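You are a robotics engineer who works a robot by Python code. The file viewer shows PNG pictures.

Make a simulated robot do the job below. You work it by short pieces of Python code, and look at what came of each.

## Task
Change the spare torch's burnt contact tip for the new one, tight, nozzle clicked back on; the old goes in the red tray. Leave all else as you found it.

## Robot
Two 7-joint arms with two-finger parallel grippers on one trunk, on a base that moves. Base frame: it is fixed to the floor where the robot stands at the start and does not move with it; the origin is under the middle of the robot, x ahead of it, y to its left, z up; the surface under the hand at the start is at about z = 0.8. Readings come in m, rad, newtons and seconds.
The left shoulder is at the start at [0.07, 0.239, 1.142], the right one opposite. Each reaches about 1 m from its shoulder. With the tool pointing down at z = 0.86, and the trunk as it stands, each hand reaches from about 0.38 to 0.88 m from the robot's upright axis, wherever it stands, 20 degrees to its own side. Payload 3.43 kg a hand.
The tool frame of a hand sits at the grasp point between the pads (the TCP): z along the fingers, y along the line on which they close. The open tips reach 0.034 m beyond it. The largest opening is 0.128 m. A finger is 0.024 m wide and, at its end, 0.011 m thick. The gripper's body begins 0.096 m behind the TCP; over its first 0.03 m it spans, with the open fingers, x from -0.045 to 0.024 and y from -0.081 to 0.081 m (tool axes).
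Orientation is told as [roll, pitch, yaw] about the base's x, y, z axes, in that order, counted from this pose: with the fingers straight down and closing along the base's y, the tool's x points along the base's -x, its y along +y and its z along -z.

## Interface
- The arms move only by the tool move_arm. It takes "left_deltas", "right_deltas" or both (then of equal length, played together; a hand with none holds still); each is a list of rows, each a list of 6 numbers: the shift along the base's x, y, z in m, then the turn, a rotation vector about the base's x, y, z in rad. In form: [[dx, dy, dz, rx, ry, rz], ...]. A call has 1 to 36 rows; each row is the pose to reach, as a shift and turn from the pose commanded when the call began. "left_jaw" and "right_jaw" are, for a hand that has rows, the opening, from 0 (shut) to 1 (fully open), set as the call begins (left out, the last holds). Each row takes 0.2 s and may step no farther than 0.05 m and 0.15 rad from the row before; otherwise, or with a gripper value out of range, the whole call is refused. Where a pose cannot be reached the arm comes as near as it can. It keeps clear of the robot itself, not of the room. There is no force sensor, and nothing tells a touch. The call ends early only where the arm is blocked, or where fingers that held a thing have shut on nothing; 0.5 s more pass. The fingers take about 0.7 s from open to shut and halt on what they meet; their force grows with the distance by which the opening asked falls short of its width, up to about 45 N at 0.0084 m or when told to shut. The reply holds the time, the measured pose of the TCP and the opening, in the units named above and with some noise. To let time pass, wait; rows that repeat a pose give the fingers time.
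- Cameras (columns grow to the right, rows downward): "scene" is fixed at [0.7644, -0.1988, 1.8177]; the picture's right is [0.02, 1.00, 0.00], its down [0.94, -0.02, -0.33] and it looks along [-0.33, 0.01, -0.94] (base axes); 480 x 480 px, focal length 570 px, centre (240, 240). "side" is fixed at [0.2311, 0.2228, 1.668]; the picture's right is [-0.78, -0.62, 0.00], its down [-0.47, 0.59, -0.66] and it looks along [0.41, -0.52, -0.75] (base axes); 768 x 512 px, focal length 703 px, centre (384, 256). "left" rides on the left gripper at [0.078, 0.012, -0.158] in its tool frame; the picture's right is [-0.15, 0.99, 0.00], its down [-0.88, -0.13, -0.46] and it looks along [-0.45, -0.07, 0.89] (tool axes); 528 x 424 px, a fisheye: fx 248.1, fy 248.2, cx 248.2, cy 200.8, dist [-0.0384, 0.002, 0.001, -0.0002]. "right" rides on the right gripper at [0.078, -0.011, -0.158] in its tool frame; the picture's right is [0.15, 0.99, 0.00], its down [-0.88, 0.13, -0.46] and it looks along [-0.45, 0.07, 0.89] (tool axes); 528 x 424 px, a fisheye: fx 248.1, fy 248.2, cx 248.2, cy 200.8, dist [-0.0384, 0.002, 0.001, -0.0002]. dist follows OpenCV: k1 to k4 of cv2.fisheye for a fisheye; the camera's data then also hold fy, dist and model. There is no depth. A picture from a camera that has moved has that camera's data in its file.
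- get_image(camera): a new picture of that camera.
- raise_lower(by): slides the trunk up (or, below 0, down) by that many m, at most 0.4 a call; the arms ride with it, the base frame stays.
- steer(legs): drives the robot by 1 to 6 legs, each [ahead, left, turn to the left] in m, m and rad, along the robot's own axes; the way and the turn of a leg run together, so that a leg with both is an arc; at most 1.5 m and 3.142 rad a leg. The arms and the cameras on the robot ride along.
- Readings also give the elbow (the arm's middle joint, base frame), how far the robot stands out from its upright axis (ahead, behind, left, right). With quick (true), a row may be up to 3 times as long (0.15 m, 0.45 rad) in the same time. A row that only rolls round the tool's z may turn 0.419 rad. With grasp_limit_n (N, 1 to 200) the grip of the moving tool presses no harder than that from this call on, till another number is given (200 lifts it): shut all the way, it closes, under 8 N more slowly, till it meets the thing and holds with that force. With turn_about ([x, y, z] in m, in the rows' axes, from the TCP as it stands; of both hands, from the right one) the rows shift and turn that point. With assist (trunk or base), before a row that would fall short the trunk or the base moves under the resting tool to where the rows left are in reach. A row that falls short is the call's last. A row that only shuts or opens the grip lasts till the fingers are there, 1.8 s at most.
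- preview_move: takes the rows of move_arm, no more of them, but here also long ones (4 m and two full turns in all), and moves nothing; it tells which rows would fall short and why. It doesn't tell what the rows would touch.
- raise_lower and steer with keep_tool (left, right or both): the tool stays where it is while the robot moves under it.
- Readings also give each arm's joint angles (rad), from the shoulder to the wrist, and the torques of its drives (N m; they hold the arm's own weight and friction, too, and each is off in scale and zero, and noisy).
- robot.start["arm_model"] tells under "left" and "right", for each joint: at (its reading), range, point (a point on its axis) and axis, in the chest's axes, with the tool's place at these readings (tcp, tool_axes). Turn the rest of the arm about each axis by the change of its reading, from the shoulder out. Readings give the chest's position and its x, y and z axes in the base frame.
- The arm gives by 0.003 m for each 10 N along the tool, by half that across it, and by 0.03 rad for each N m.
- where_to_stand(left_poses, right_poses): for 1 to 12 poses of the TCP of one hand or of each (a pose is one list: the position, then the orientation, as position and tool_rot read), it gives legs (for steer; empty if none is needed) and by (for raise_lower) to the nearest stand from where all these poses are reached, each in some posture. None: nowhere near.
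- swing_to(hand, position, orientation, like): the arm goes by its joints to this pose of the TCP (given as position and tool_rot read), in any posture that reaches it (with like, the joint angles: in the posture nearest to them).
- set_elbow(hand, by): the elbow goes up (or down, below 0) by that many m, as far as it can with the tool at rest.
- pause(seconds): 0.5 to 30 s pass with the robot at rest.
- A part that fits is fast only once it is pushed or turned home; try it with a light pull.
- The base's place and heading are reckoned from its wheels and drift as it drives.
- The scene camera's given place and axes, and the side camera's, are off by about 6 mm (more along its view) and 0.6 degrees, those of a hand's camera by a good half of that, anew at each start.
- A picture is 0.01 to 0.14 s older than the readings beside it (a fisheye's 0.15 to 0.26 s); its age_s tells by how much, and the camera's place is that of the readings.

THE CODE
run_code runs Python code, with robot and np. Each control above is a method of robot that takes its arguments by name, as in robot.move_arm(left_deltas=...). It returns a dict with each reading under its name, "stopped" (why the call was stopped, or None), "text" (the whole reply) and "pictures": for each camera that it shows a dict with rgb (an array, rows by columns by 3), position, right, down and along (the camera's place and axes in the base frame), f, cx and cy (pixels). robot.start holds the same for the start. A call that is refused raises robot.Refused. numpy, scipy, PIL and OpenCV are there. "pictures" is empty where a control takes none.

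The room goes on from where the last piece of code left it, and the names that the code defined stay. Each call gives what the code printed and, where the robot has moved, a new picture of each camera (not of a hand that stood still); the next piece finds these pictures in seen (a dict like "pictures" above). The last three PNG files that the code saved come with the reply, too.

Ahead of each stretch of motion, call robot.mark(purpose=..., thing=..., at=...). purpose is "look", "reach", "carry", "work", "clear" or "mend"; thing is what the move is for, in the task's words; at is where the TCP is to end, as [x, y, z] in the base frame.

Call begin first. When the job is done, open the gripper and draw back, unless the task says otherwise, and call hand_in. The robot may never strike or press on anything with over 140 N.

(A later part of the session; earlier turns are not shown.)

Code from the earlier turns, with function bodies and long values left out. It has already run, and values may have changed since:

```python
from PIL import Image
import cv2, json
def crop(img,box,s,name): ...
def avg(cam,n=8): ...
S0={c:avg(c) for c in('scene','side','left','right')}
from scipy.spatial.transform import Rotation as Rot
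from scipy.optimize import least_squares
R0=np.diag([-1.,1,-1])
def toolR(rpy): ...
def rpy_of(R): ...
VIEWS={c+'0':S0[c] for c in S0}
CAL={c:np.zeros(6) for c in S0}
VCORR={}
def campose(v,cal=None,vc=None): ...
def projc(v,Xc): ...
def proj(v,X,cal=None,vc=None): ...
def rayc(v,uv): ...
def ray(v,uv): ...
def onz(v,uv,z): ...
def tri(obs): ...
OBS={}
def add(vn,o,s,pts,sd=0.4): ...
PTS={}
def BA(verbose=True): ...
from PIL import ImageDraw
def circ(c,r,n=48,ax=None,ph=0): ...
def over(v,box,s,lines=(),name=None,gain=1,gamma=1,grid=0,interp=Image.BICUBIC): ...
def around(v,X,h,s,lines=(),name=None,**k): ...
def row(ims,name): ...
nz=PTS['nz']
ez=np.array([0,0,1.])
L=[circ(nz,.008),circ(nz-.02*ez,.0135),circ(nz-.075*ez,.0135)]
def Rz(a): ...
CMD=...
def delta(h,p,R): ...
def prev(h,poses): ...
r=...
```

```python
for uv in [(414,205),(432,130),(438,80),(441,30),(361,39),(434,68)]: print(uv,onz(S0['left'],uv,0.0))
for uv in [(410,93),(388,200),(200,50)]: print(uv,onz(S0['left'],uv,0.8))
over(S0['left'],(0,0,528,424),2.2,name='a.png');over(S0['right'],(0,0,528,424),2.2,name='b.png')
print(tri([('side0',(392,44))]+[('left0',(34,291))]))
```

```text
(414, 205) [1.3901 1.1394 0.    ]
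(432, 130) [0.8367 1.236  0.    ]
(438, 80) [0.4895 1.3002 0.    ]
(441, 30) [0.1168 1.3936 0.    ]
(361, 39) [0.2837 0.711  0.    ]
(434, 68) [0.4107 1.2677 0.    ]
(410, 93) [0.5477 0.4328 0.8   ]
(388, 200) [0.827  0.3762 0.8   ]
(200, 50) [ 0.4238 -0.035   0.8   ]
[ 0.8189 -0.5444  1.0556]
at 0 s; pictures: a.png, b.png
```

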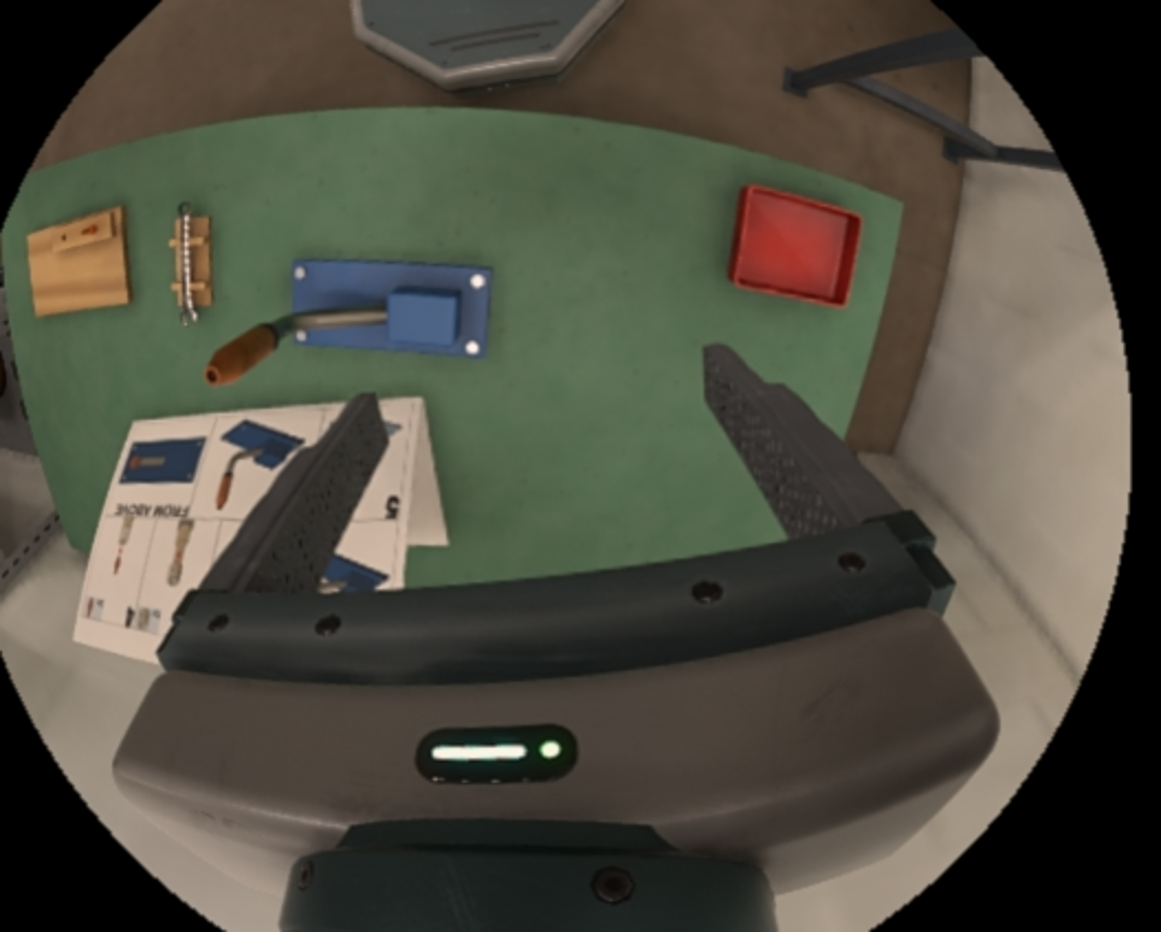

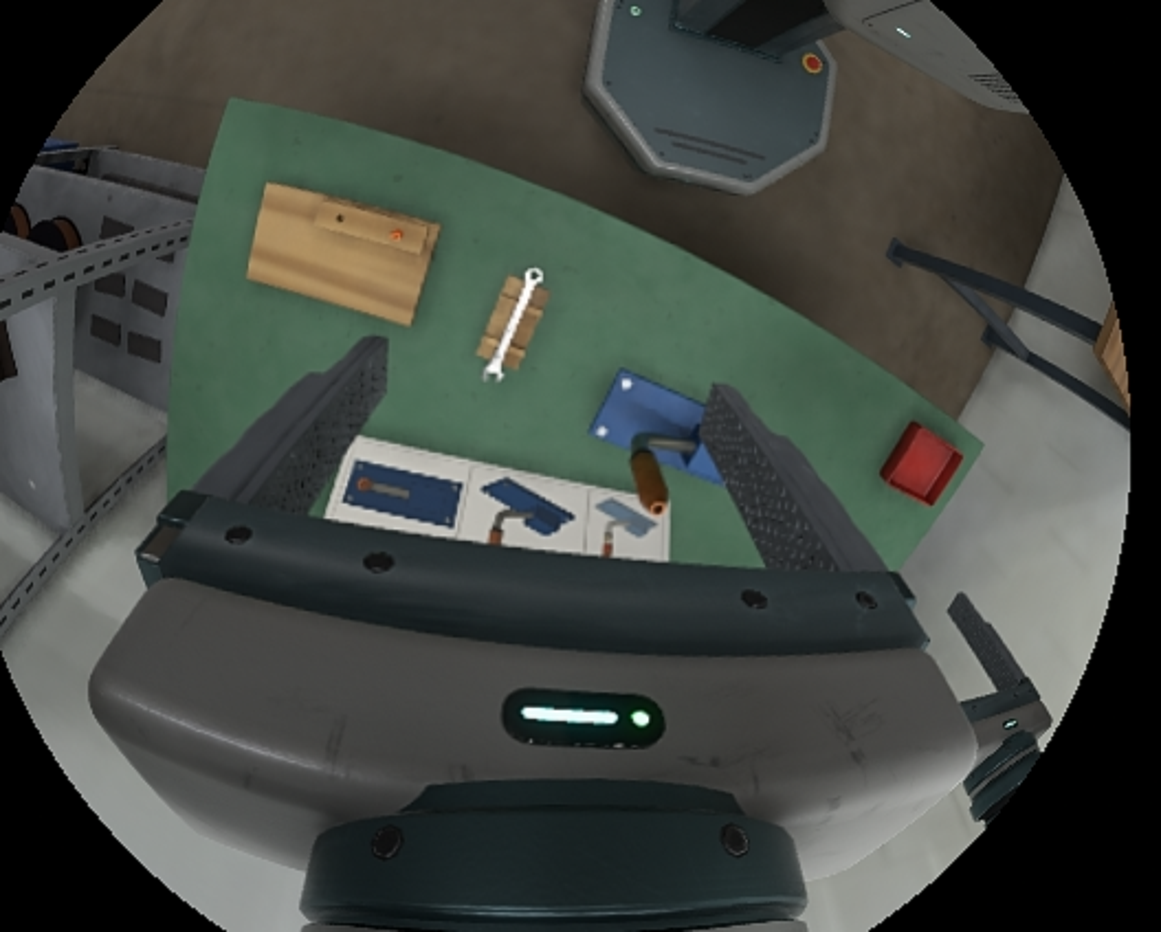

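```python
from scipy.spatial.transform import Slerp
from scipy.ndimage import gaussian_filter1d
LOG=[]
def asR(y): return Rz(y)@R0 if np.isscalar(y) else y
def path(h,wps,v=.04,w=.13,n=None,smooth=0.0,ease=True):
    P=[CMD[h][0]]+[np.array(p,float) for p,_ in wps];Rs=[CMD[h][1]]+[asR(y) for _,y in wps]
    c=[max(np.linalg.norm(P[i+1]-P[i])/v,Rot.from_matrix(Rs[i+1]@Rs[i].T).magnitude()/w,1e-6) for i in range(len(wps))]
    T=np.concatenate([[0],np.cumsum(c)]);tot=T[-1]
    if n is None: n=max(1,int(np.ceil(tot+(1.5 if ease and tot>1 else 0))))
    if ease and n>2:
        wt=np.ones(n);wt[0]=wt[-1]=.45
        if n>5: wt[1]=wt[-2]=.8
    else: wt=np.ones(n)
    s=np.minimum(np.cumsum(wt)/wt.sum()*tot,tot)
    tt=np.linspace(0,tot,401);D=np.stack([np.interp(tt,T,[p[k] for p in P]) for k in range(3)],1)
    if smooth>0:
        E=np.concatenate([2*D[0]-D[:0:-1],D,2*D[-1]-D[-2::-1]]);D=gaussian_filter1d(E,smooth/tot*400,axis=0)[400:801]
    sl=Slerp(T,Rot.from_matrix(Rs))
    out=[(np.array([np.interp(x,tt,D[:,k]) for k in range(3)]),sl(x).as_matrix()) for x in s]
    out[-1]=(P[-1],Rs[-1]);return out
def report(h,r):
    e=np.array(r[h+'_position'])-CMD[h][0];er=Rot.from_matrix(toolR(r[h+'_tool_rot'])@CMD[h][1].T).as_rotvec()
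    print(h,'t',r['time_s'],'stop',r['stopped'],'pos',r[h+'_position'],'rot',r[h+'_tool_rot'],'err mm',np.round(e*1e3,1),'mrad',np.round(er*1e3),'w',r[h+'_gripper_width'],'\n   q',r[h+'_joint angles'],'tau',r[h+'_joint torques'],'chest',r['chest position'])
def run(h,poses,jaw=None,quiet=False,**k):
    a={h+'_deltas':[delta(h,p,R) for p,R in poses]}
    if jaw is not None: a[h+'_jaw']=float(min(1,jaw/.128))
    r=robot.move_arm(**a,**k);CMD[h]=[np.array(poses[-1][0],float),poses[-1][1].copy()]
    LOG.append((h,CMD[h][0].copy(),CMD[h][1].copy(),r));globals()['LAST']=r
    if not quiet or r['stopped']: report(h,r)
    if r['stopped']: print(r['text'])
    return r
def go(h,wps,jaw=None,v=.04,w=.13,n=None,smooth=0.,ease=True,**k): return run(h,path(h,wps,v,w,n,smooth,ease),jaw,**k)
robot.mark(purpose='reach',thing='nozzle',at=[.585,-.192,.985])
r=go('left',[((.587,-.17,1.11),-.23),((.585,-.192,1.065),-.26)],jaw=.06,smooth=.7)
print(r['text']);print({a:b for a,b in r['pictures']['left'].items() if a!='rgb'} if 'left' in r['pictures'] else r['pictures'].keys())
VIEWS['left1']=v=avg('left');print(v['position'],v['psd'])
over(v,(0,0,528,300),2.4,[PTS[k] for k in PTS],name='a.png')
```

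```text
left t 3.3 stop None pos [0.5833, -0.1925, 1.0647] rot [0.001, 0.0, -0.263] err mm [-1.7 -0.5 -0.3] mrad [ 1. -0. -3.] w 0.0599 
   q [1.845, -0.19, -1.513, 1.119, -1.333, 1.689, -2.072] tau [37.31, 4.37, 9.02, -2.48, 0.13, 0.43, 0.16] chest [0.0044, -0.0029, 1.1427]
time_s: 3.3
left_position: [0.5833, -0.1925, 1.0647]
left_tool_rot: [0.001, 0.0, -0.263]
left_gripper_width: 0.0599
left_joint angles: [1.845, -0.19, -1.513, 1.119, -1.333, 1.689, -2.072]
left_joint torques: [37.31, 4.37, 9.02, -2.48, 0.13, 0.43, 0.16]
left_elbow: [0.4685, 0.1254, 1.2555]
right_position: [0.4197, -0.3127, 1.2296]
right_tool_rot: [0.002, 0.002, 0.001]
right_gripper_width: 0.1279
right_joint angles: [2.21, 0.972, -1.414, 1.984, -0.915, 2.009, -1.948]
right_joint torques: [18.79, -6.43, 6.92, -2.22, -0.14, -0.11, -0.1]
right_elbow: [0.2829, -0.5742, 1.3038]
left joints allow a turn about the tool's z of: [0.873, -5.236]
trunk travel left (down, up): [-0.623, 0.317]
robot x, y, heading: [0.0009, 0.0014, 0.001]
stands out: [0.631, 0.299, 0.307, 0.654]
chest position: [0.0044, -0.0029, 1.1427]
chest axes: [[1.0, 0.0, -0.0039], [0.0, 1.0, 0.0021], [0.0039, -0.0021, 1.0]]
dict_keys([])
[ 0.5096 -0.1621  1.2237] [0. 0. 0.]
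at 3 s; pictures: scene, left, side, a.png
```

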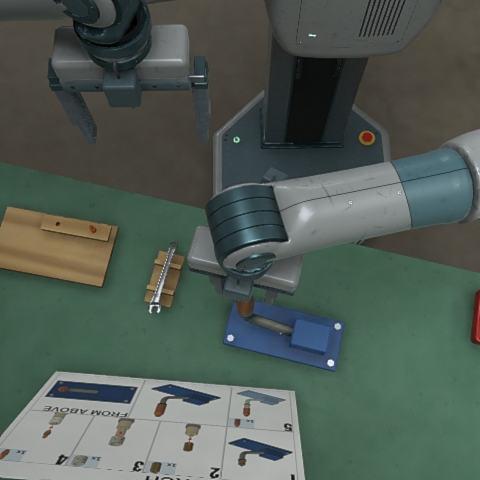

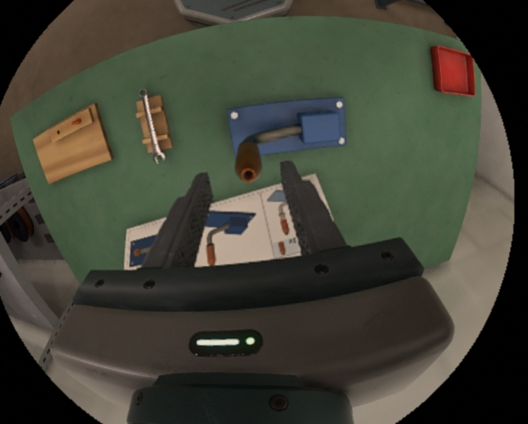

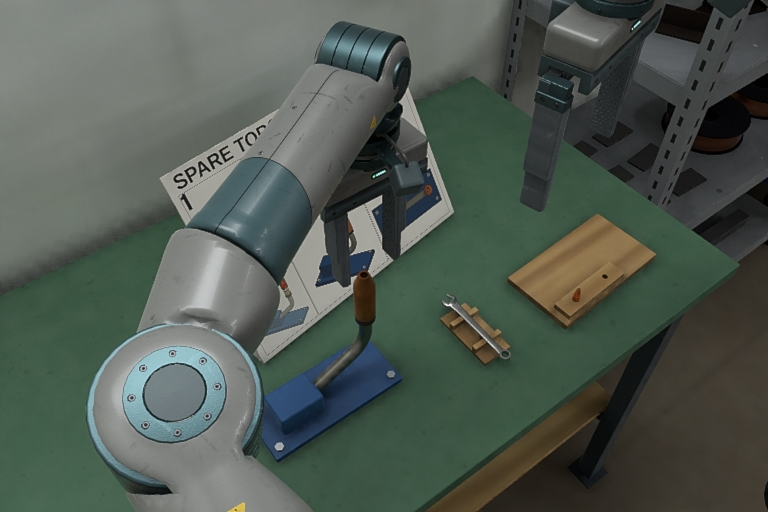

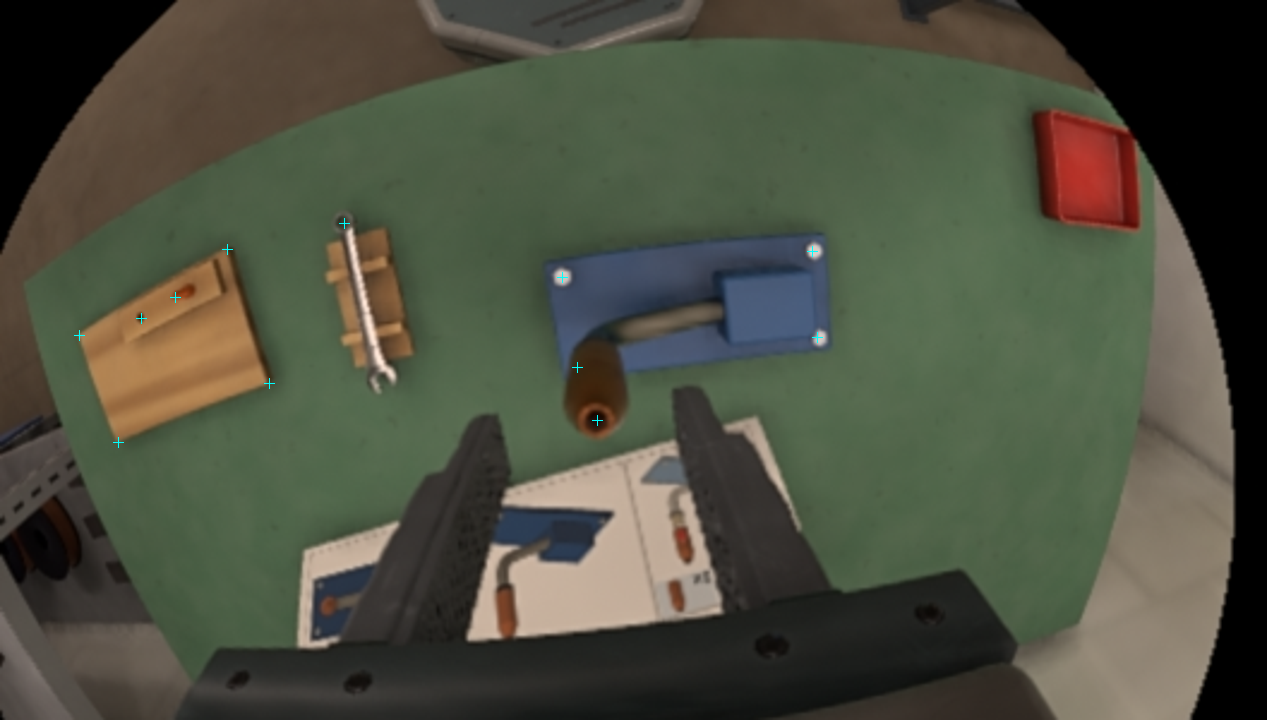

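```python
def camR(v):
    R=np.stack([v['right'],v['down'],v['along']],1);U,_,Vt=np.linalg.svd(R);return U@Vt
MNT={'left':[],'right':[]}
def addm(v,r):
    h=v['cam'];Rt=toolR(r[h+'_tool_rot']);m=(Rt.T@(v['position']-r[h+'_position']),Rt.T@camR(v));MNT[h].append(m);return m[0],Rot.from_matrix(m[1]).as_rotvec()
print(addm(S0['left'],robot.start));print(addm(VIEWS['left1'],r));print(addm(S0['right'],robot.start))
VIEWS['right1']=avg('right');print(addm(VIEWS['right1'],r),VIEWS['right1']['position'])
def mount(h): return np.mean([m[0] for m in MNT[h]],0),Rot.from_matrix([m[1] for m in MNT[h]]).mean().as_matrix()
def toolpose(v):
    t,Rm=mount(v['cam']);Rt=camR(v)@Rm.T;return v['position']-Rt@t,Rt
def fingers(p,R,w):
    L=[]
    for s in(1,-1):
        y=s*w/2;L.append(p+np.array([[.012,y,-.03],[.012,y,.034],[-.012,y,.034],[-.012,y,-.03]])@R.T)
        L.append(p+np.array([[.012,y,.034],[.012,y+s*.011,.034],[.012,y+s*.011,.02]])@R.T)
    return L
v=VIEWS['left1'];p,R=toolpose(v);print(p,rpy_of(R))
over(v,(170,130,330,240),8,fingers(p,R,.06)+[nz,circ(nz-.02*ez,.014),circ(nz-.077*ez,.014)],name='a.png',gamma=.7)
v=VIEWS['right1'];p2,R2=toolpose(v)
over(v,(120,135,380,235),5,fingers(p2,R2,.128),name='b.png',gamma=.7)
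VIEWS['side1']=v=avg('side',3)
over(v,(310,100,640,330),4,fingers(p2,R2,.128)+fingers(p,R,.06),name='c.png',gamma=.7)
```

```text
(array([ 0.0779,  0.0099, -0.1585]), array([-0.3506, -0.406 ,  1.6803]))
(array([ 0.0791,  0.0104, -0.159 ]), array([-0.3522, -0.4055,  1.6817]))
(array([ 0.0769, -0.011 , -0.158 ]), array([-0.3879, -0.3396,  1.3962]))
(array([ 0.0767, -0.0112, -0.158 ]), array([-0.3881, -0.3381,  1.3967])) [ 0.3433 -0.3243  1.3877]
[ 0.5829 -0.1921  1.0649] [ 0.0018 -0.0003 -0.2636]
at 3 s; pictures: a.png, b.png, c.png
```

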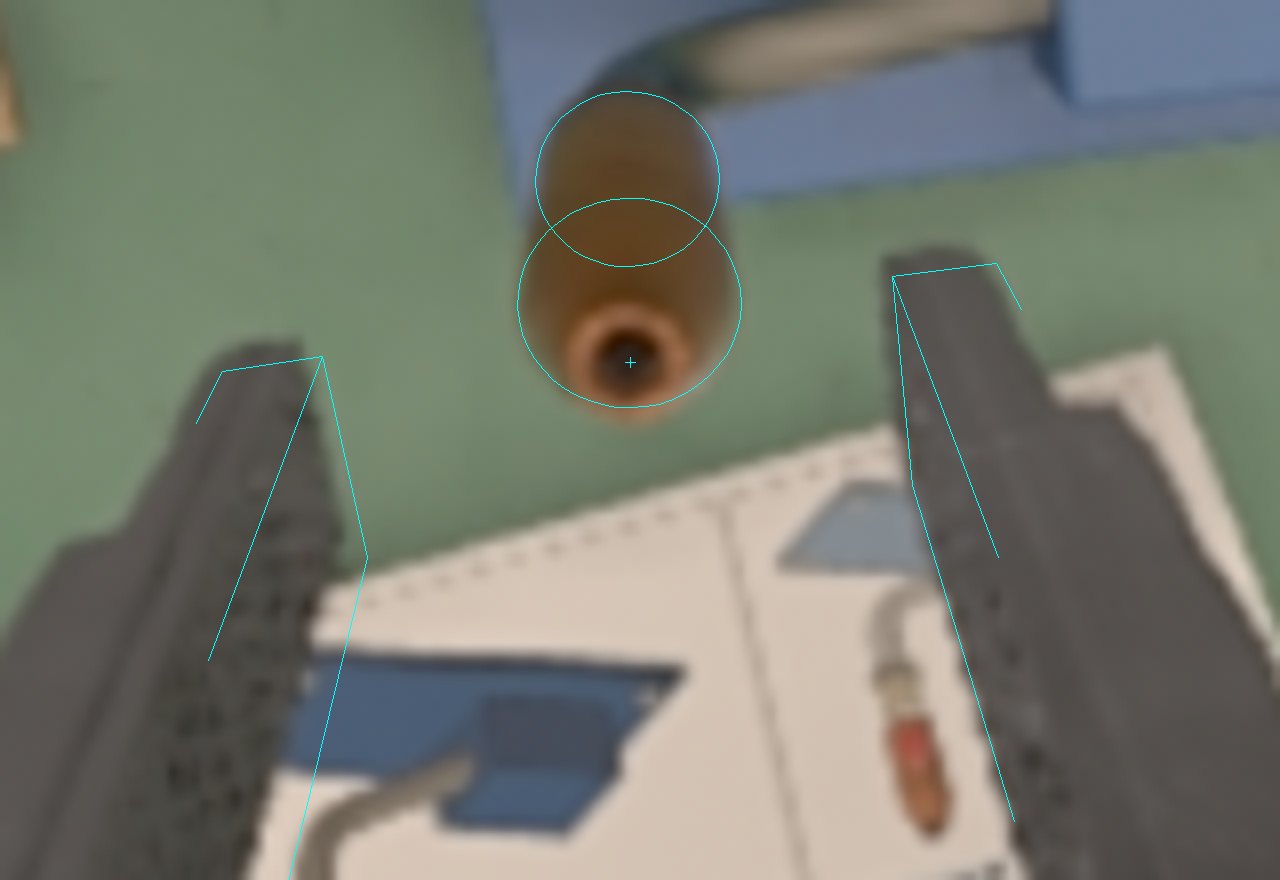

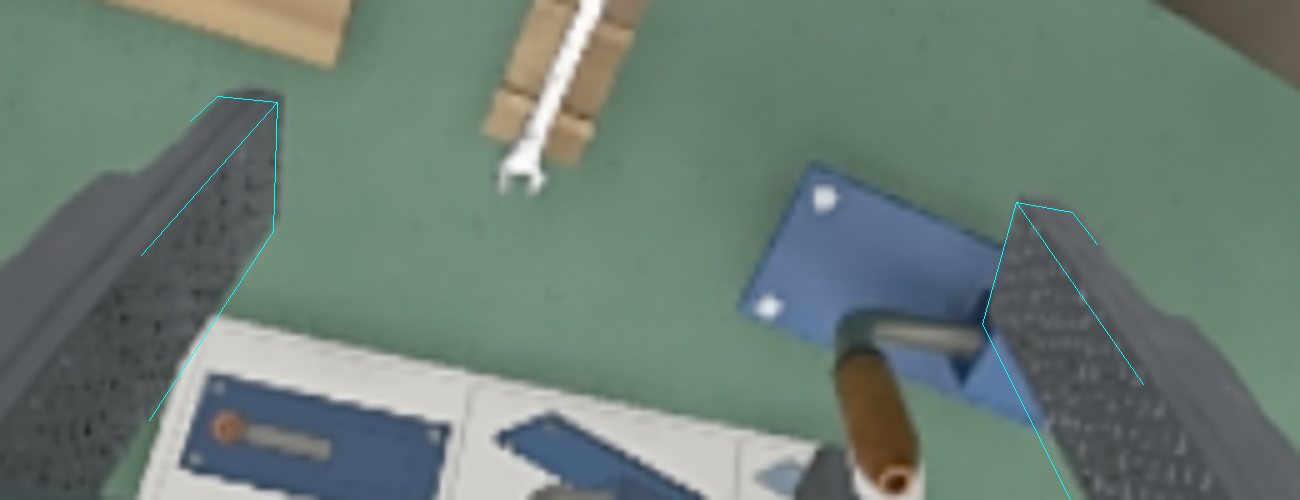

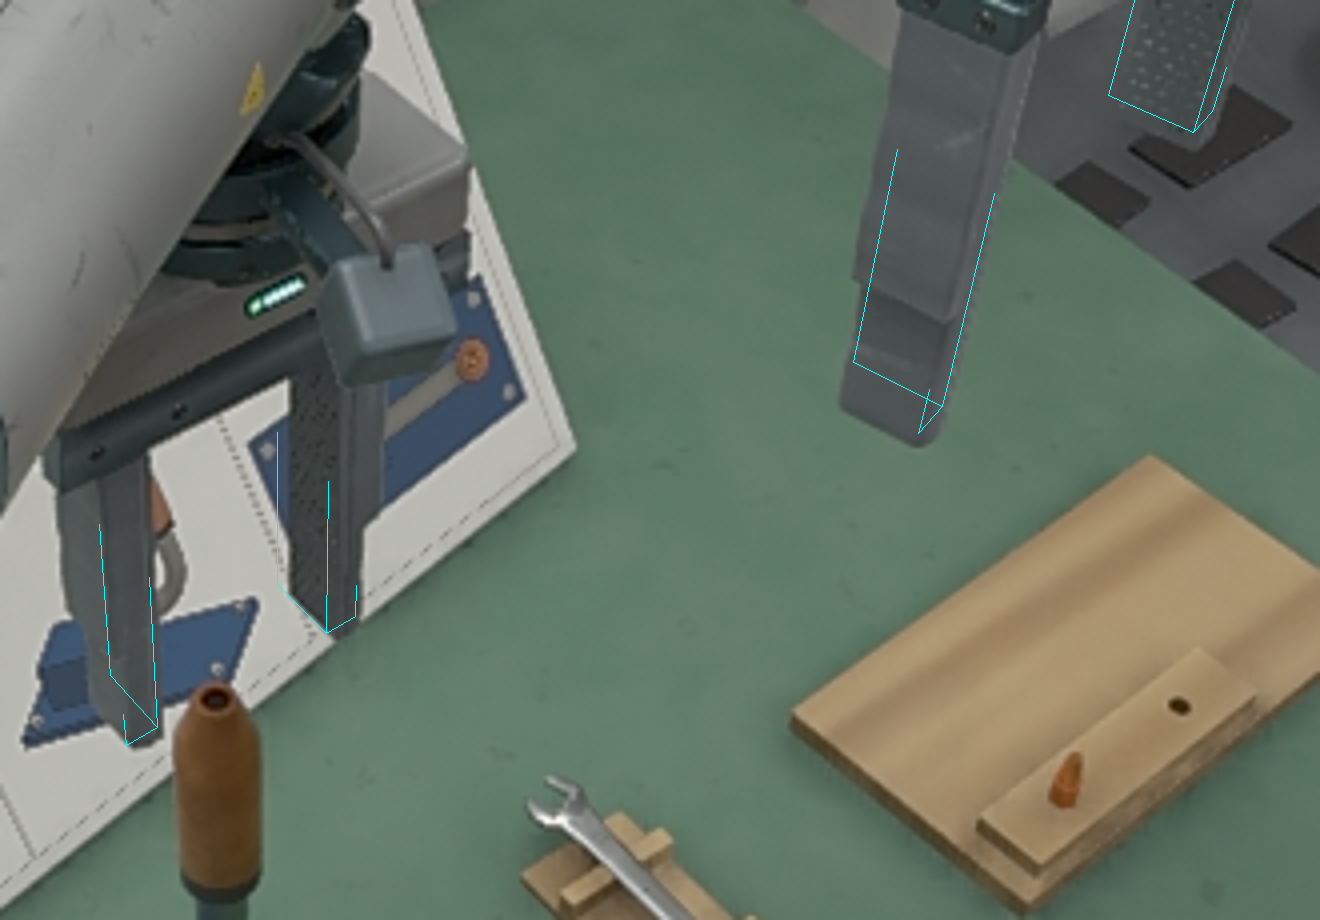

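```python
FIX=[]
def addf(vn,o,s,items,sd=.7,hv=None):
    for X,(x,y) in items: FIX.append((vn,hv or vn,np.array(X),np.array([o[0]+x/s,o[1]+y/s]),sd))
addf('left1',(170,130),8,[((.0125,-.03,.034),(302,340)),((-.0125,-.03,.034),(344,540)),((.0125,.03,.034),(881,257))])
addf('right1',(120,135),5,[((.0125,-.064,.034),(283,92)),((-.0125,-.064,.034),(278,228)),((.0125,.064,.034),(1018,200)),((-.0125,.064,.034),(986,322))])
addf('side1',(310,100),4,[((-.0125,-.03,.034),(291,594)),((.0125,-.03,.034),(333,637))],1.2,'left1')
def blob(v,uv,rad,f=lambda a:a[...,0],it=3):
    a=f(v['rgbf']);H,W=a.shape;yy,xx=np.mgrid[:H,:W]+.5;uv=np.array(uv,float)
    for i in range(it):
        d=np.hypot(xx-uv[0],yy-uv[1]);m=d<rad;lo=np.percentile(a[(d>rad-1.2)&m],75);hi=np.percentile(a[m],95)
        w=np.clip((a-lo-.25*(hi-lo))/(.5*(hi-lo)),0,1)*m;uv=np.array([(w*xx).sum(),(w*yy).sum()])/w.sum()
    return uv
def addbolts(vn,names):
    v=VIEWS[vn]
    for n in names:
        u=proj(v,PTS[n]);d=np.linalg.norm(PTS[n]-v['position'])
        b=blob(v,u,.008*v['f']/d+1.8) if n!='hole' else blob(v,u,.005*v['f']/d+2,lambda a:-a[...,0])
        print(vn,n,b-u);OBS[(vn,n)]=(b,.25)
addbolts('left1',['bA','bC','bD','hole']);addbolts('left0',['bA','bC','bD','hole']);addbolts('right0',['bA','bB','hole']);addbolts('scene0',['bB','bC','bD','hole']);addbolts('side0',['bA','bC','bD','hole'])
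add('left1',(170,130),8,dict(nz=(628,360)),.3)
add('left1',(0,0),2.4,dict(K1=(80,334),K2=(227,249),K3=(268,381),K4=(119,439),ring=(343,222)),.6)
def BA(show=None):
    names=sorted({k for _,k in OBS}); names=[n for n in names if sum(1 for _,k in OBS if k==n)>1]
    X0=np.array([tri([(vn,o[0]) for (vn,k),o in OBS.items() if k==n]) for n in names])
    cams=list(CAL)
    sig={c:(np.array([.004,.004,.009,.007,.007,.007]) if c in('scene','side') else np.array([.0025,.0025,.004,.004,.004,.004])) for c in cams}
    keys=[k for k in OBS if k[1] in names]
    hv=sorted({vn for vn,_ in keys if VIEWS[vn]['cam'] in('left','right')});sv=np.array([.0003]*3+[.0007]*3)
    fx=[(vn,toolpose(VIEWS[h])[0]+toolpose(VIEWS[h])[1]@X,uv,sd) for vn,h,X,uv,sd in FIX];nP=3*len(names)
    byv={}
    for vn,k in keys: byv.setdefault(vn,[]).append(k)
    keys=[(vn,k) for vn in byv for k in byv[vn]]
    G={vn:([names.index(k) for k in ks],np.array([OBS[(vn,k)][0] for k in ks]),np.array([OBS[(vn,k)][1] for k in ks])[:,None]) for vn,ks in byv.items()}
    def f(x):
        cal={c:x[6*i:6*i+6] for i,c in enumerate(cams)};X=x[24:24+nP].reshape(-1,3);V=dict(zip(hv,x[24+nP:].reshape(-1,6)))
        r=[((proj(VIEWS[vn],X[g[0]],cal,V.get(vn,np.zeros(6)))-g[1])/g[2]).ravel() for vn,g in G.items()]
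        r+=[(proj(VIEWS[vn],Xf,cal,np.zeros(6))-uv)/sd for vn,Xf,uv,sd in fx]
        return np.concatenate(r+[cal[c]/sig[c] for c in cams]+[V[k]/sv for k in hv])
    s=least_squares(f,np.concatenate([CAL[c] for c in cams]+[X0.ravel(),np.zeros(6*len(hv))]),x_scale=1e-3,max_nfev=8)
    cov=np.linalg.inv(s.jac.T@s.jac);sd=np.sqrt(np.diag(cov))
    for i,c in enumerate(cams): CAL[c]=s.x[6*i:6*i+6]; print(c,CAL[c],sd[6*i:6*i+6])
    for i,n in enumerate(names):
        PTS[n]=s.x[24+3*i:27+3*i]
        if show is None or n in show: print(n,PTS[n],sd[24+3*i:27+3*i])
    for k,x in zip(hv,s.x[24+nP:].reshape(-1,6)): VCORR[k]=x
    keys2=keys+[(a[0],'fix') for a in fx]
    res=s.fun[:2*len(keys2)].reshape(-1,2);print('rms',np.sqrt((res**2).mean()),[(k,r) for k,r in zip(keys2,res) if abs(r).max()>2])
BA();print(VCORR)
```

```text
left1 bA [-0.0465 -0.2853]
left1 bC [ 0.8237 -0.1236]
left1 bD [1.2253 0.2849]
left1 hole [-0.2788 -0.621 ]
left0 bA [-0.1321  0.1509]
left0 bC [0.1847 0.0203]
left0 bD [0.1448 0.2134]
left0 hole [-0.0807  0.013 ]
right0 bA [0.0542 0.1544]
right0 bB [0.1547 0.1372]
right0 hole [-0.3722  0.2256]
scene0 bB [0.139  0.1085]
scene0 bC [0.146  0.0461]
scene0 bD [0.3398 0.154 ]
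scene0 hole [ 0.0346 -0.0575]
side0 bA [ 0.042  -0.0091]
side0 bC [0.06   0.0135]
side0 bD [-0.1371 -0.1637]
side0 hole [-0.0115  0.3195]
scene [-0.0001  0.0058 -0.0106 -0.0091 -0.0039 -0.0018] [0.0024 0.0028 0.0023 0.003  0.0026 0.0026]
side [ 0.0021 -0.0004  0.0136 -0.0001 -0.0006 -0.0008] [0.0022 0.0025 0.002  0.0028 0.0024 0.0024]
left [ 0.0037 -0.0008  0.0001 -0.0009 -0.0009 -0.0007] [0.0006 0.0006 0.0013 0.0025 0.0023 0.0018]
right [-0.0007  0.0015 -0.0036 -0.0028  0.      0.0021] [0.0007 0.0006 0.0009 0.0022 0.0025 0.002 ]
K1 [ 0.3559 -0.6452  0.8057] [0.0012 0.0027 0.0036]
K2 [ 0.3998 -0.4294  0.8052] [0.0009 0.0015 0.0028]
K3 [ 0.5168 -0.4523  0.8071] [0.001  0.0016 0.0028]
K4 [ 0.4728 -0.6691  0.8053] [0.0013 0.0038 0.0043]
bA [ 0.5512 -0.2003  0.811 ] [0.0009 0.0008 0.0021]
bB [ 0.6152 -0.2171  0.8111] [0.001  0.0009 0.0023]
bC [ 0.5974 -0.0252  0.8112] [0.001  0.0008 0.002 ]
bD [ 0.6613 -0.042   0.8119] [0.0011 0.0008 0.002 ]
hole [ 0.3972 -0.5412  0.8168] [0.0009 0.002  0.003 ]
nz [ 0.5874 -0.1912  1.0091] [0.0007 0.0006 0.0014]
ring [ 0.442  -0.3222  0.8178] [0.0008 0.0011 0.0024]
tt [ 0.4115 -0.4711  0.8428] [0.0009 0.0017 0.0028]
rms 0.6163445046413795 [(('right0', 'tt'), array([-2.1503,  0.6874]))]
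{'left0': array([-0.0001,  0.    ,  0.0001,  0.0001,  0.0002, -0.0006]), 'left1': array([ 0.0002, -0.    , -0.    , -0.0002, -0.0002,  0.0006]), 'right0': array([ 0.    ,  0.    ,  0.    ,  0.0001, -0.0001, -0.0001])}
at 3 s; pictures: none, as the robot has not moved
```

```python
robot.mark(purpose='reach',thing='nozzle',at=[.5874,-.1912,.983])
r=go('left',[((.5882,-.191,1.03),-.26),((.5882,-.191,.983),-.26)],v=.025)
VIEWS['left2']=v=avg('left');print(addm(v,r));p,R=toolpose(v);nz=PTS['nz']
over(v,(170,130,330,270),6,fingers(p,R,.06)+[nz,circ(nz-.02*ez,.014),circ(nz-.077*ez,.014),(p+R@[0,0,p[2]-nz[2]],(255,255,0))],name='a.png',gamma=.7)
```

```text
left t 4.9 stop None pos [0.5876, -0.1905, 0.9854] rot [0.003, 0.0, -0.263] err mm [-0.6  0.5  2.4] mrad [ 3. -1. -3.] w 0.0599 
   q [1.735, -0.175, -1.583, 1.187, -1.41, 1.593, -2.042] tau [36.65, 2.29, 8.86, -2.75, -0.1, 0.37, 0.19] chest [0.0044, -0.0029, 1.1427]
(array([ 0.0791,  0.0101, -0.1574]), array([-0.3511, -0.4045,  1.68  ]))
at 5 s; pictures: scene, left, side, a.png
```

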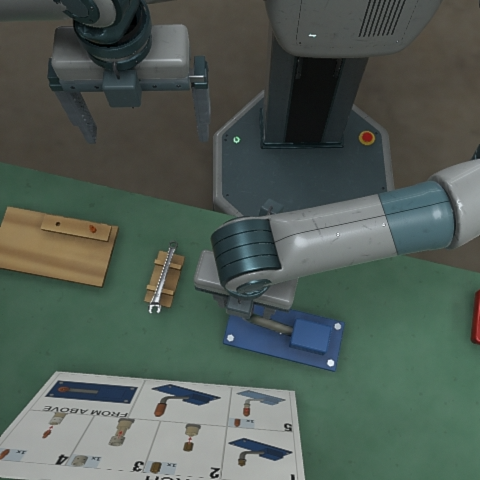

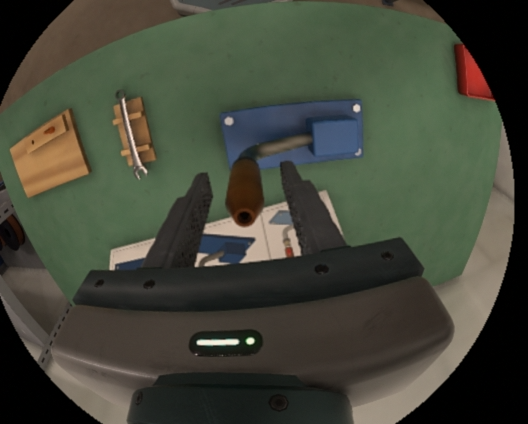

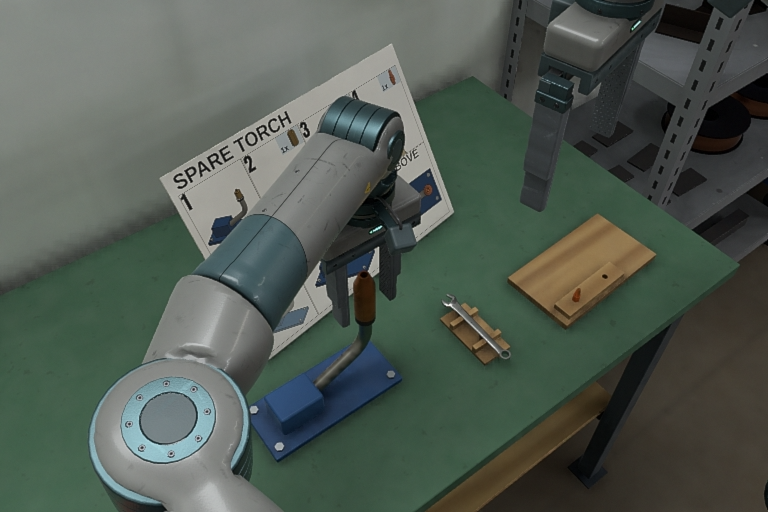

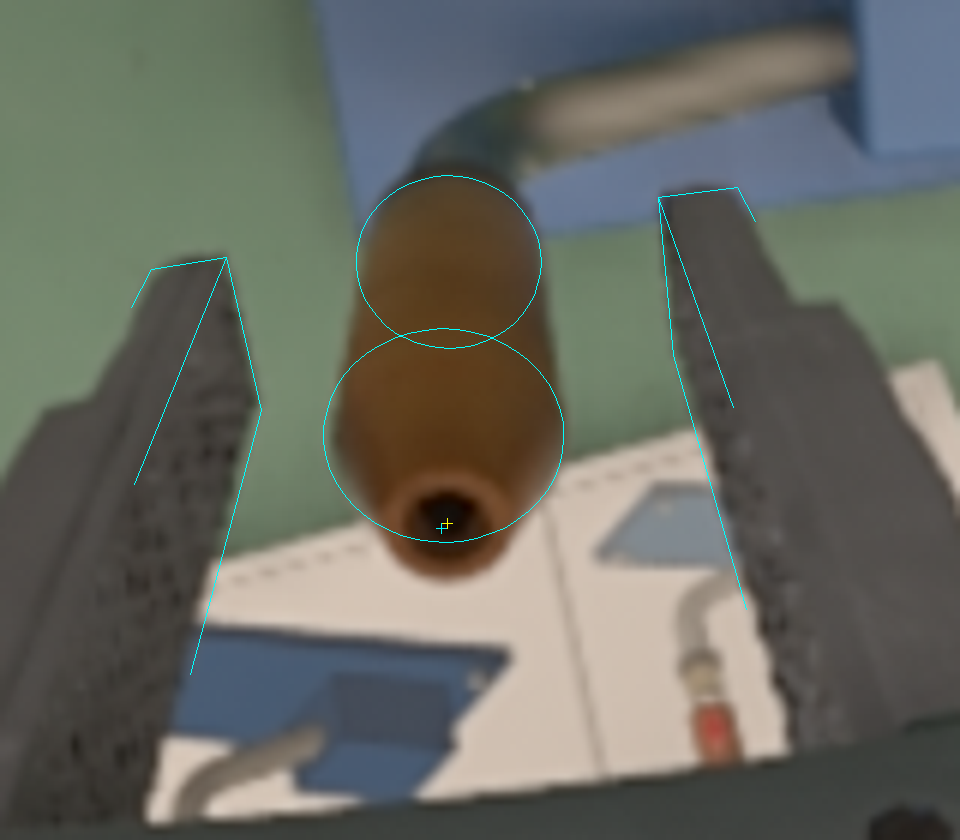

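```python
addbolts('left2',['bA','bC']);add('left2',(170,130),6,dict(nz=(446,524)),.3)
def grip(h,w,**k): return run(h,[tuple(CMD[h])],w,**k)
r=grip('left',0.0)
VIEWS['left3']=v=avg('left');addm(v,r);NOZ_SEAT=toolpose(v);print(NOZ_SEAT[0],rpy_of(NOZ_SEAT[1]));NOZ_R=r
robot.mark(purpose='work',thing='nozzle',at=[.5874,-.1912,1.005])
r=go('left',[((.5882,-.191,1.005),-.26)],v=.005)
VIEWS['left4']=v=avg('left');addm(v,r);print(toolpose(v)[0])
row([over(VIEWS[k],(200,130,300,250),6,gamma=.7) for k in('left3','left4')],'a.png')
VIEWS['side4']=v=avg('side',3);around(v,nz-.04*ez,50,8,name='b.png',gamma=.8)
```

```text
left2 bA [ 0.3529 -0.3064]
left2 bC [ 0.1257 -0.3689]
left t 5.5 stop None pos [0.5879, -0.1907, 0.9852] rot [0.003, 0.0, -0.263] err mm [-0.3  0.3  2.2] mrad [ 3. -1. -3.] w 0.0278 
   q [1.735, -0.175, -1.583, 1.185, -1.41, 1.595, -2.042] tau [36.14, 1.63, 8.67, -0.29, 0.51, 1.07, 0.1] chest [0.0047, -0.0031, 1.1427]
[ 0.5875 -0.1906  0.9844] [ 0.0034  0.0009 -0.2624]
left t 7.1 stop None pos [0.5873, -0.191, 1.0087] rot [0.003, 0.003, -0.261] err mm [-0.9  0.   3.7] mrad [ 4.  2. -1.] w 0.0278 
   q [1.768, -0.18, -1.559, 1.164, -1.386, 1.627, -2.054] tau [38.44, 1.87, 9.11, -1.62, -0.17, 0.51, 0.18] chest [0.0045, -0.0029, 1.1427]
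[ 0.5878 -0.1909  1.0095]
side origin (314, 246) s 8
at 7 s; pictures: scene, left, side, a.png, b.png
```

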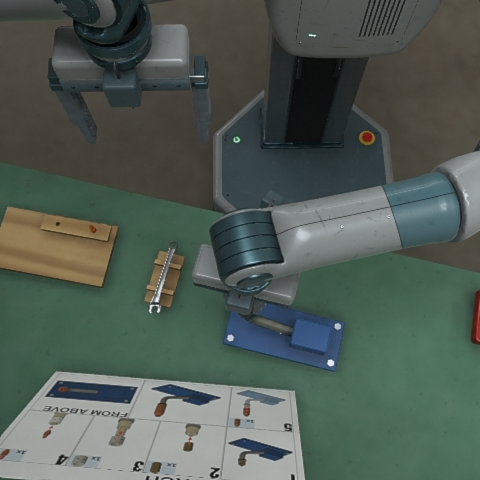

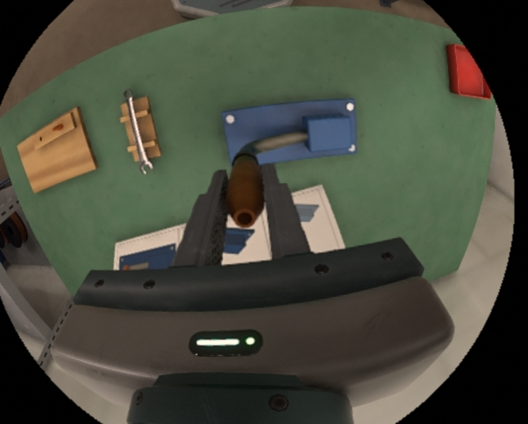

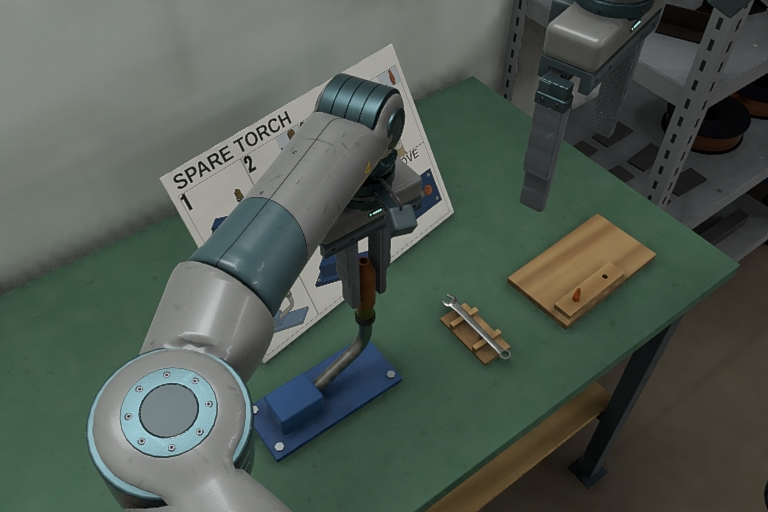

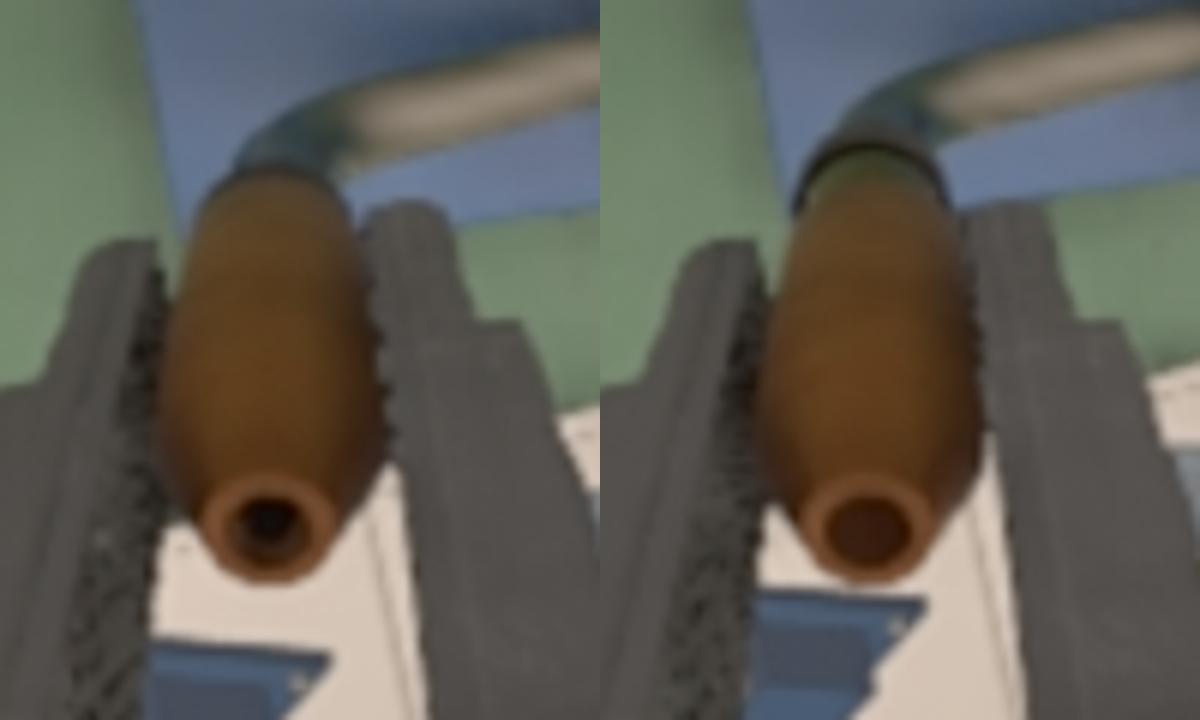

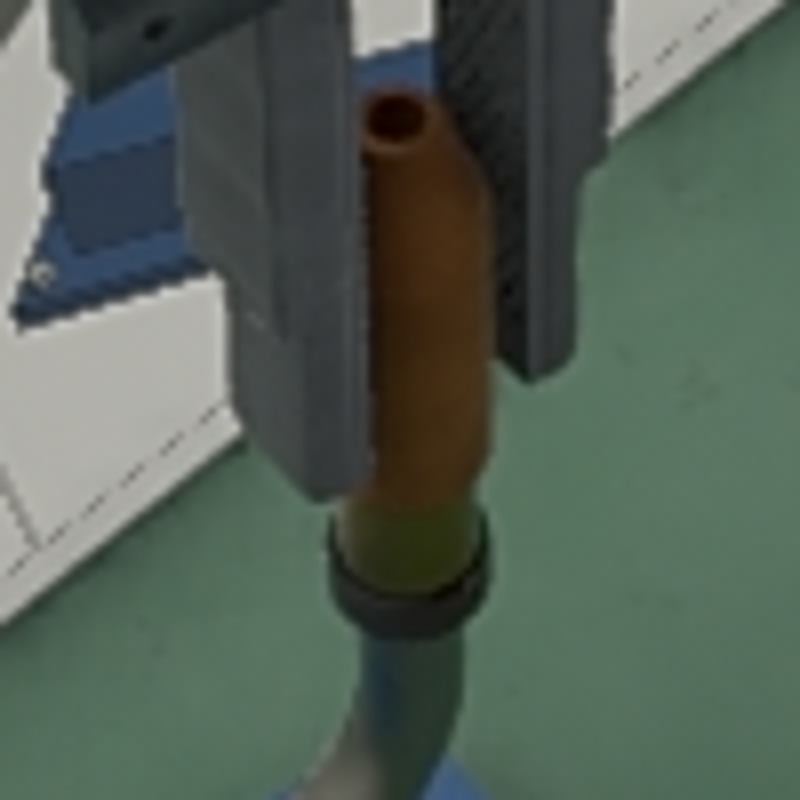

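```python
park=((.47,.52,1.04),.35)
wp=[((.5882,-.191,1.085),-.26),((.58,-.10,1.10),-.2),((.56,.25,1.08),.1),park]
r=prev('left',wp)
if r['text'].startswith('every'):
    robot.mark(purpose='carry',thing='nozzle',at=list(park[0]))
    up=[(np.array([.5882,-.191,z]),asR(-.26)) for z in(1.012,1.024,1.04,1.058,1.076,1.09)]
    keep=CMD['left'];CMD['left']=list(up[-1]);rest=path('left',wp[1:],smooth=1.0);CMD['left']=keep
    r=run('left',up+rest)
    VIEWS['side5']=avg('side',4);VIEWS['scene5']=avg('scene',4);VIEWS['right5']=avg('right');addm(VIEWS['right5'],r)
    row([around(VIEWS[c+'5'],nz-.035*ez,(20,35),12,gamma=.7) for c in('side','scene','right')],'a.png')
```

```text
every row is in reach
left t 13.4 stop None pos [0.4682, 0.5205, 1.0404] rot [0.001, -0.002, 0.349] err mm [-1.8  0.5  0.4] mrad [ 2. -2. -1.] w 0.0278 
   q [1.819, 1.395, -1.473, 1.904, -1.417, 1.876, -2.255] tau [19.21, -10.06, 9.6, -0.74, 0.1, 0.54, 0.22] chest [0.0028, 0.001, 1.1422]
side origin (344, 258) s 12
scene origin (225, 268) s 12
right origin (275, 187) s 12
at 13 s; pictures: scene, left, side, a.png
```

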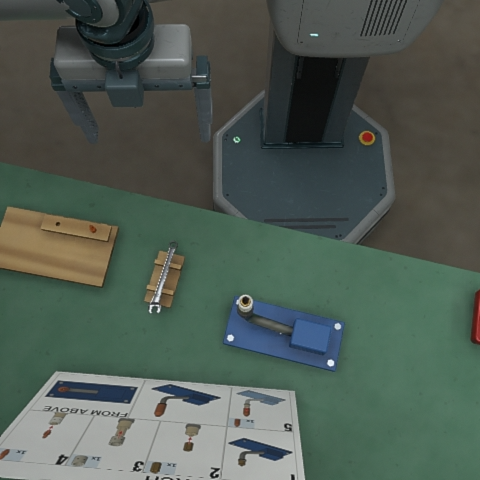

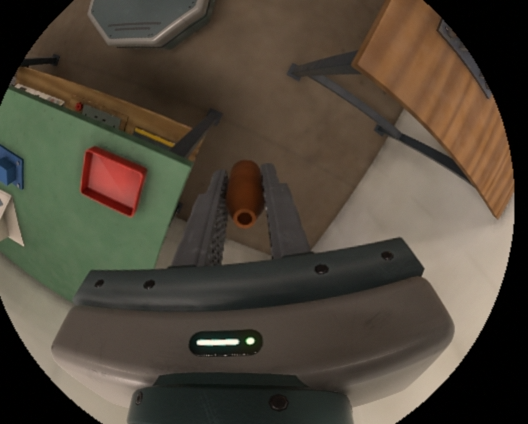

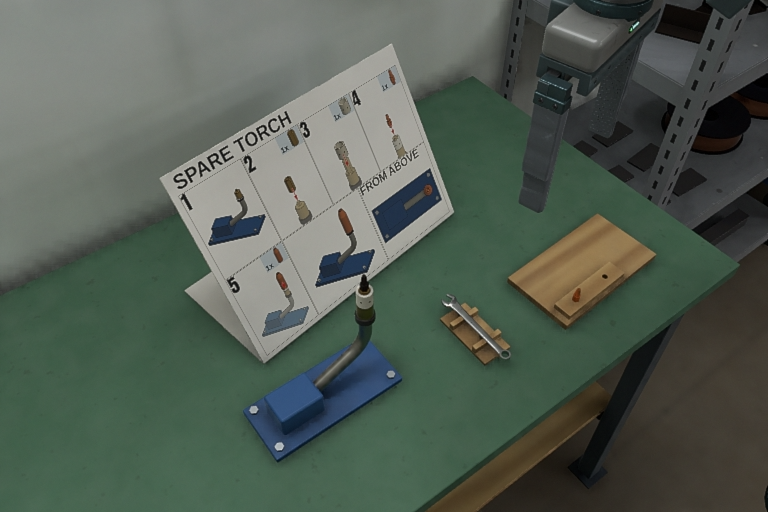

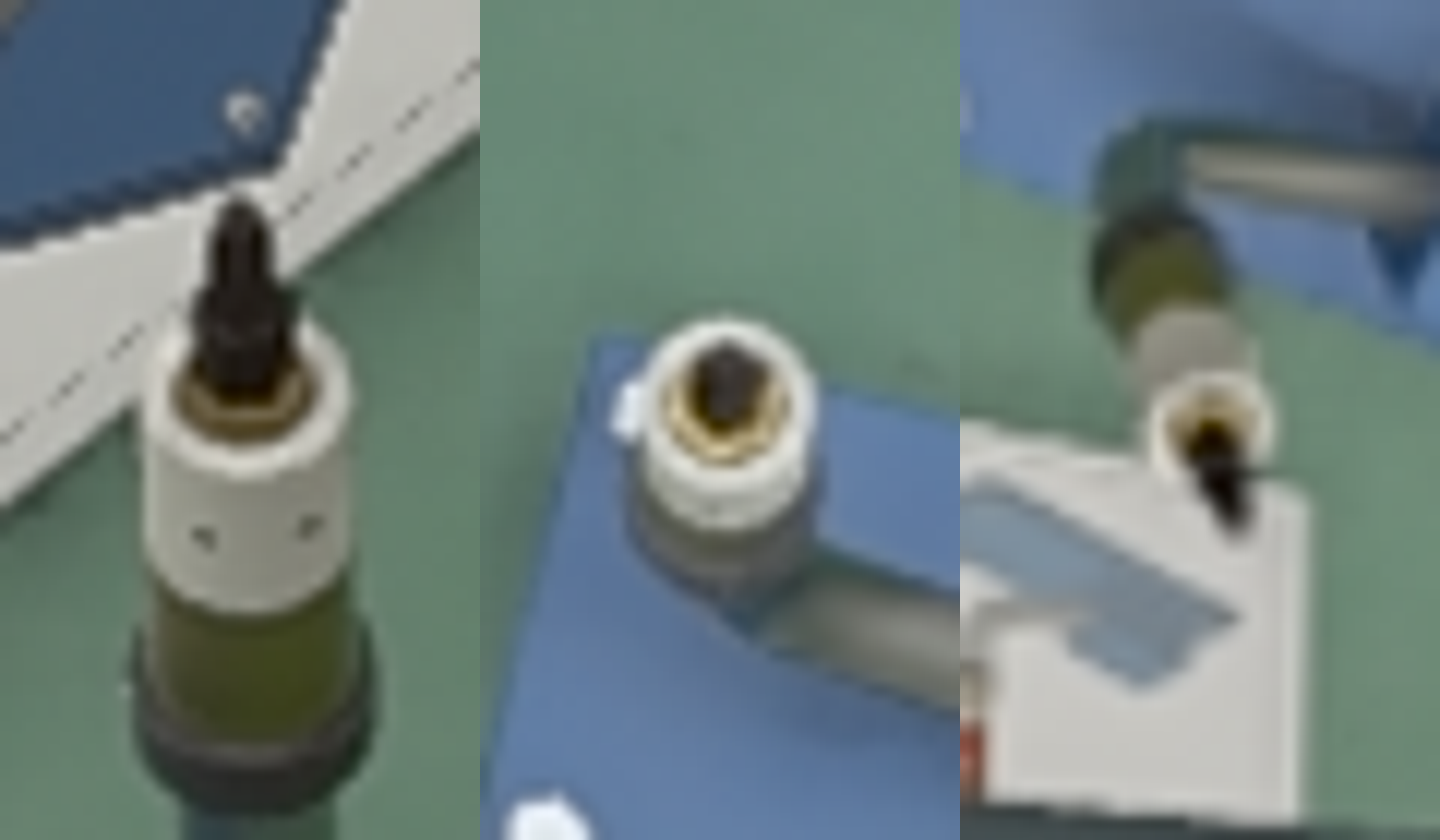

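```python
report('right',LAST);print(LAST['chest axes'],VIEWS['right5']['position'],MNT['right'][-1][0])
AX=nz[:2].copy()
def A(z): return np.array([AX[0],AX[1],z])
L=[circ(A(1.006),.0025),circ(A(.990),.0058,6),circ(A(.980),.0058,6),circ(A(.980),.0115),circ(A(.954),.0115),circ(A(.932),.014)]
row([around(VIEWS[c+'5'],nz-.035*ez,(20,35),12,L,gamma=.55) for c in('side','scene','right')],'a.png')
def ortho(v,c,half,res,yaw=0,gamma=1,name=None,lines=(),gain=1):
    # top view on the plane z=c[2]; picture up = direction yaw, left = +90deg
    hx,hy=(half,half) if np.isscalar(half) else half
    W=int(round(2*hx/res));H=int(round(2*hy/res));jj,ii=np.meshgrid(np.arange(W)+.5,np.arange(H)+.5)
    f=np.array([np.cos(yaw),np.sin(yaw),0]);l=np.array([-np.sin(yaw),np.cos(yaw),0])
    X=np.asarray(c)+((H/2-ii)*res)[...,None]*f+((W/2-jj)*res)[...,None]*l
    uv=(proj(v,X)-.5).astype(np.float32)
    a=cv2.remap(v['rgbf'].astype(np.float32),uv[...,0],uv[...,1],cv2.INTER_CUBIC)
    im=Image.fromarray(np.clip(255*(np.clip(a*gain,0,None)/255)**gamma,0,255).astype(np.uint8));d=ImageDraw.Draw(im)
    for Ln in lines:
        col=(0,255,255)
        if isinstance(Ln,tuple): Ln,col=Ln
        Q=np.atleast_2d(Ln)-c;q=np.stack([W/2-Q@l/res,H/2-Q@f/res],1)
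        if len(q)==1:
            x,y=q[0];d.line([x-5,y,x+5,y],fill=col);d.line([x,y-5,x,y+5],fill=col)
        else:d.line([tuple(x) for x in q],fill=col)
    if name: im.save(name)
    return im
ring=PTS['ring'];sy=-.2
c=ring+.06*np.array([np.cos(sy),np.sin(sy),0])
row([ortho(VIEWS[k],c,(.03,.08),.0002,sy,.8,lines=[np.array([ring,2*c-ring])]) for k in('side5','scene5','right5','left2')],'b.png')
```

```text
right t 13.4 stop None pos [0.4188, -0.3099, 1.2293] rot [0.0, 0.002, 0.001] err mm [-0.6  2.5 -0.4] mrad [-0.  2.  1.] w 0.1279 
   q [2.206, 0.976, -1.414, 1.983, -0.918, 2.011, -1.953] tau [19.65, -6.63, 7.2, -2.33, -0.14, -0.11, -0.1] chest [0.0028, 0.001, 1.1422]
[[1.0, 0.0001, -0.0029], [-0.0001, 1.0, -0.0007], [0.0029, 0.0007, 1.0]] [ 0.3424 -0.3231  1.3878] [ 0.0767 -0.0131 -0.1583]
side origin (344, 258) s 12
scene origin (225, 268) s 12
right origin (275, 187) s 12
at 13 s; pictures: a.png, b.png
```

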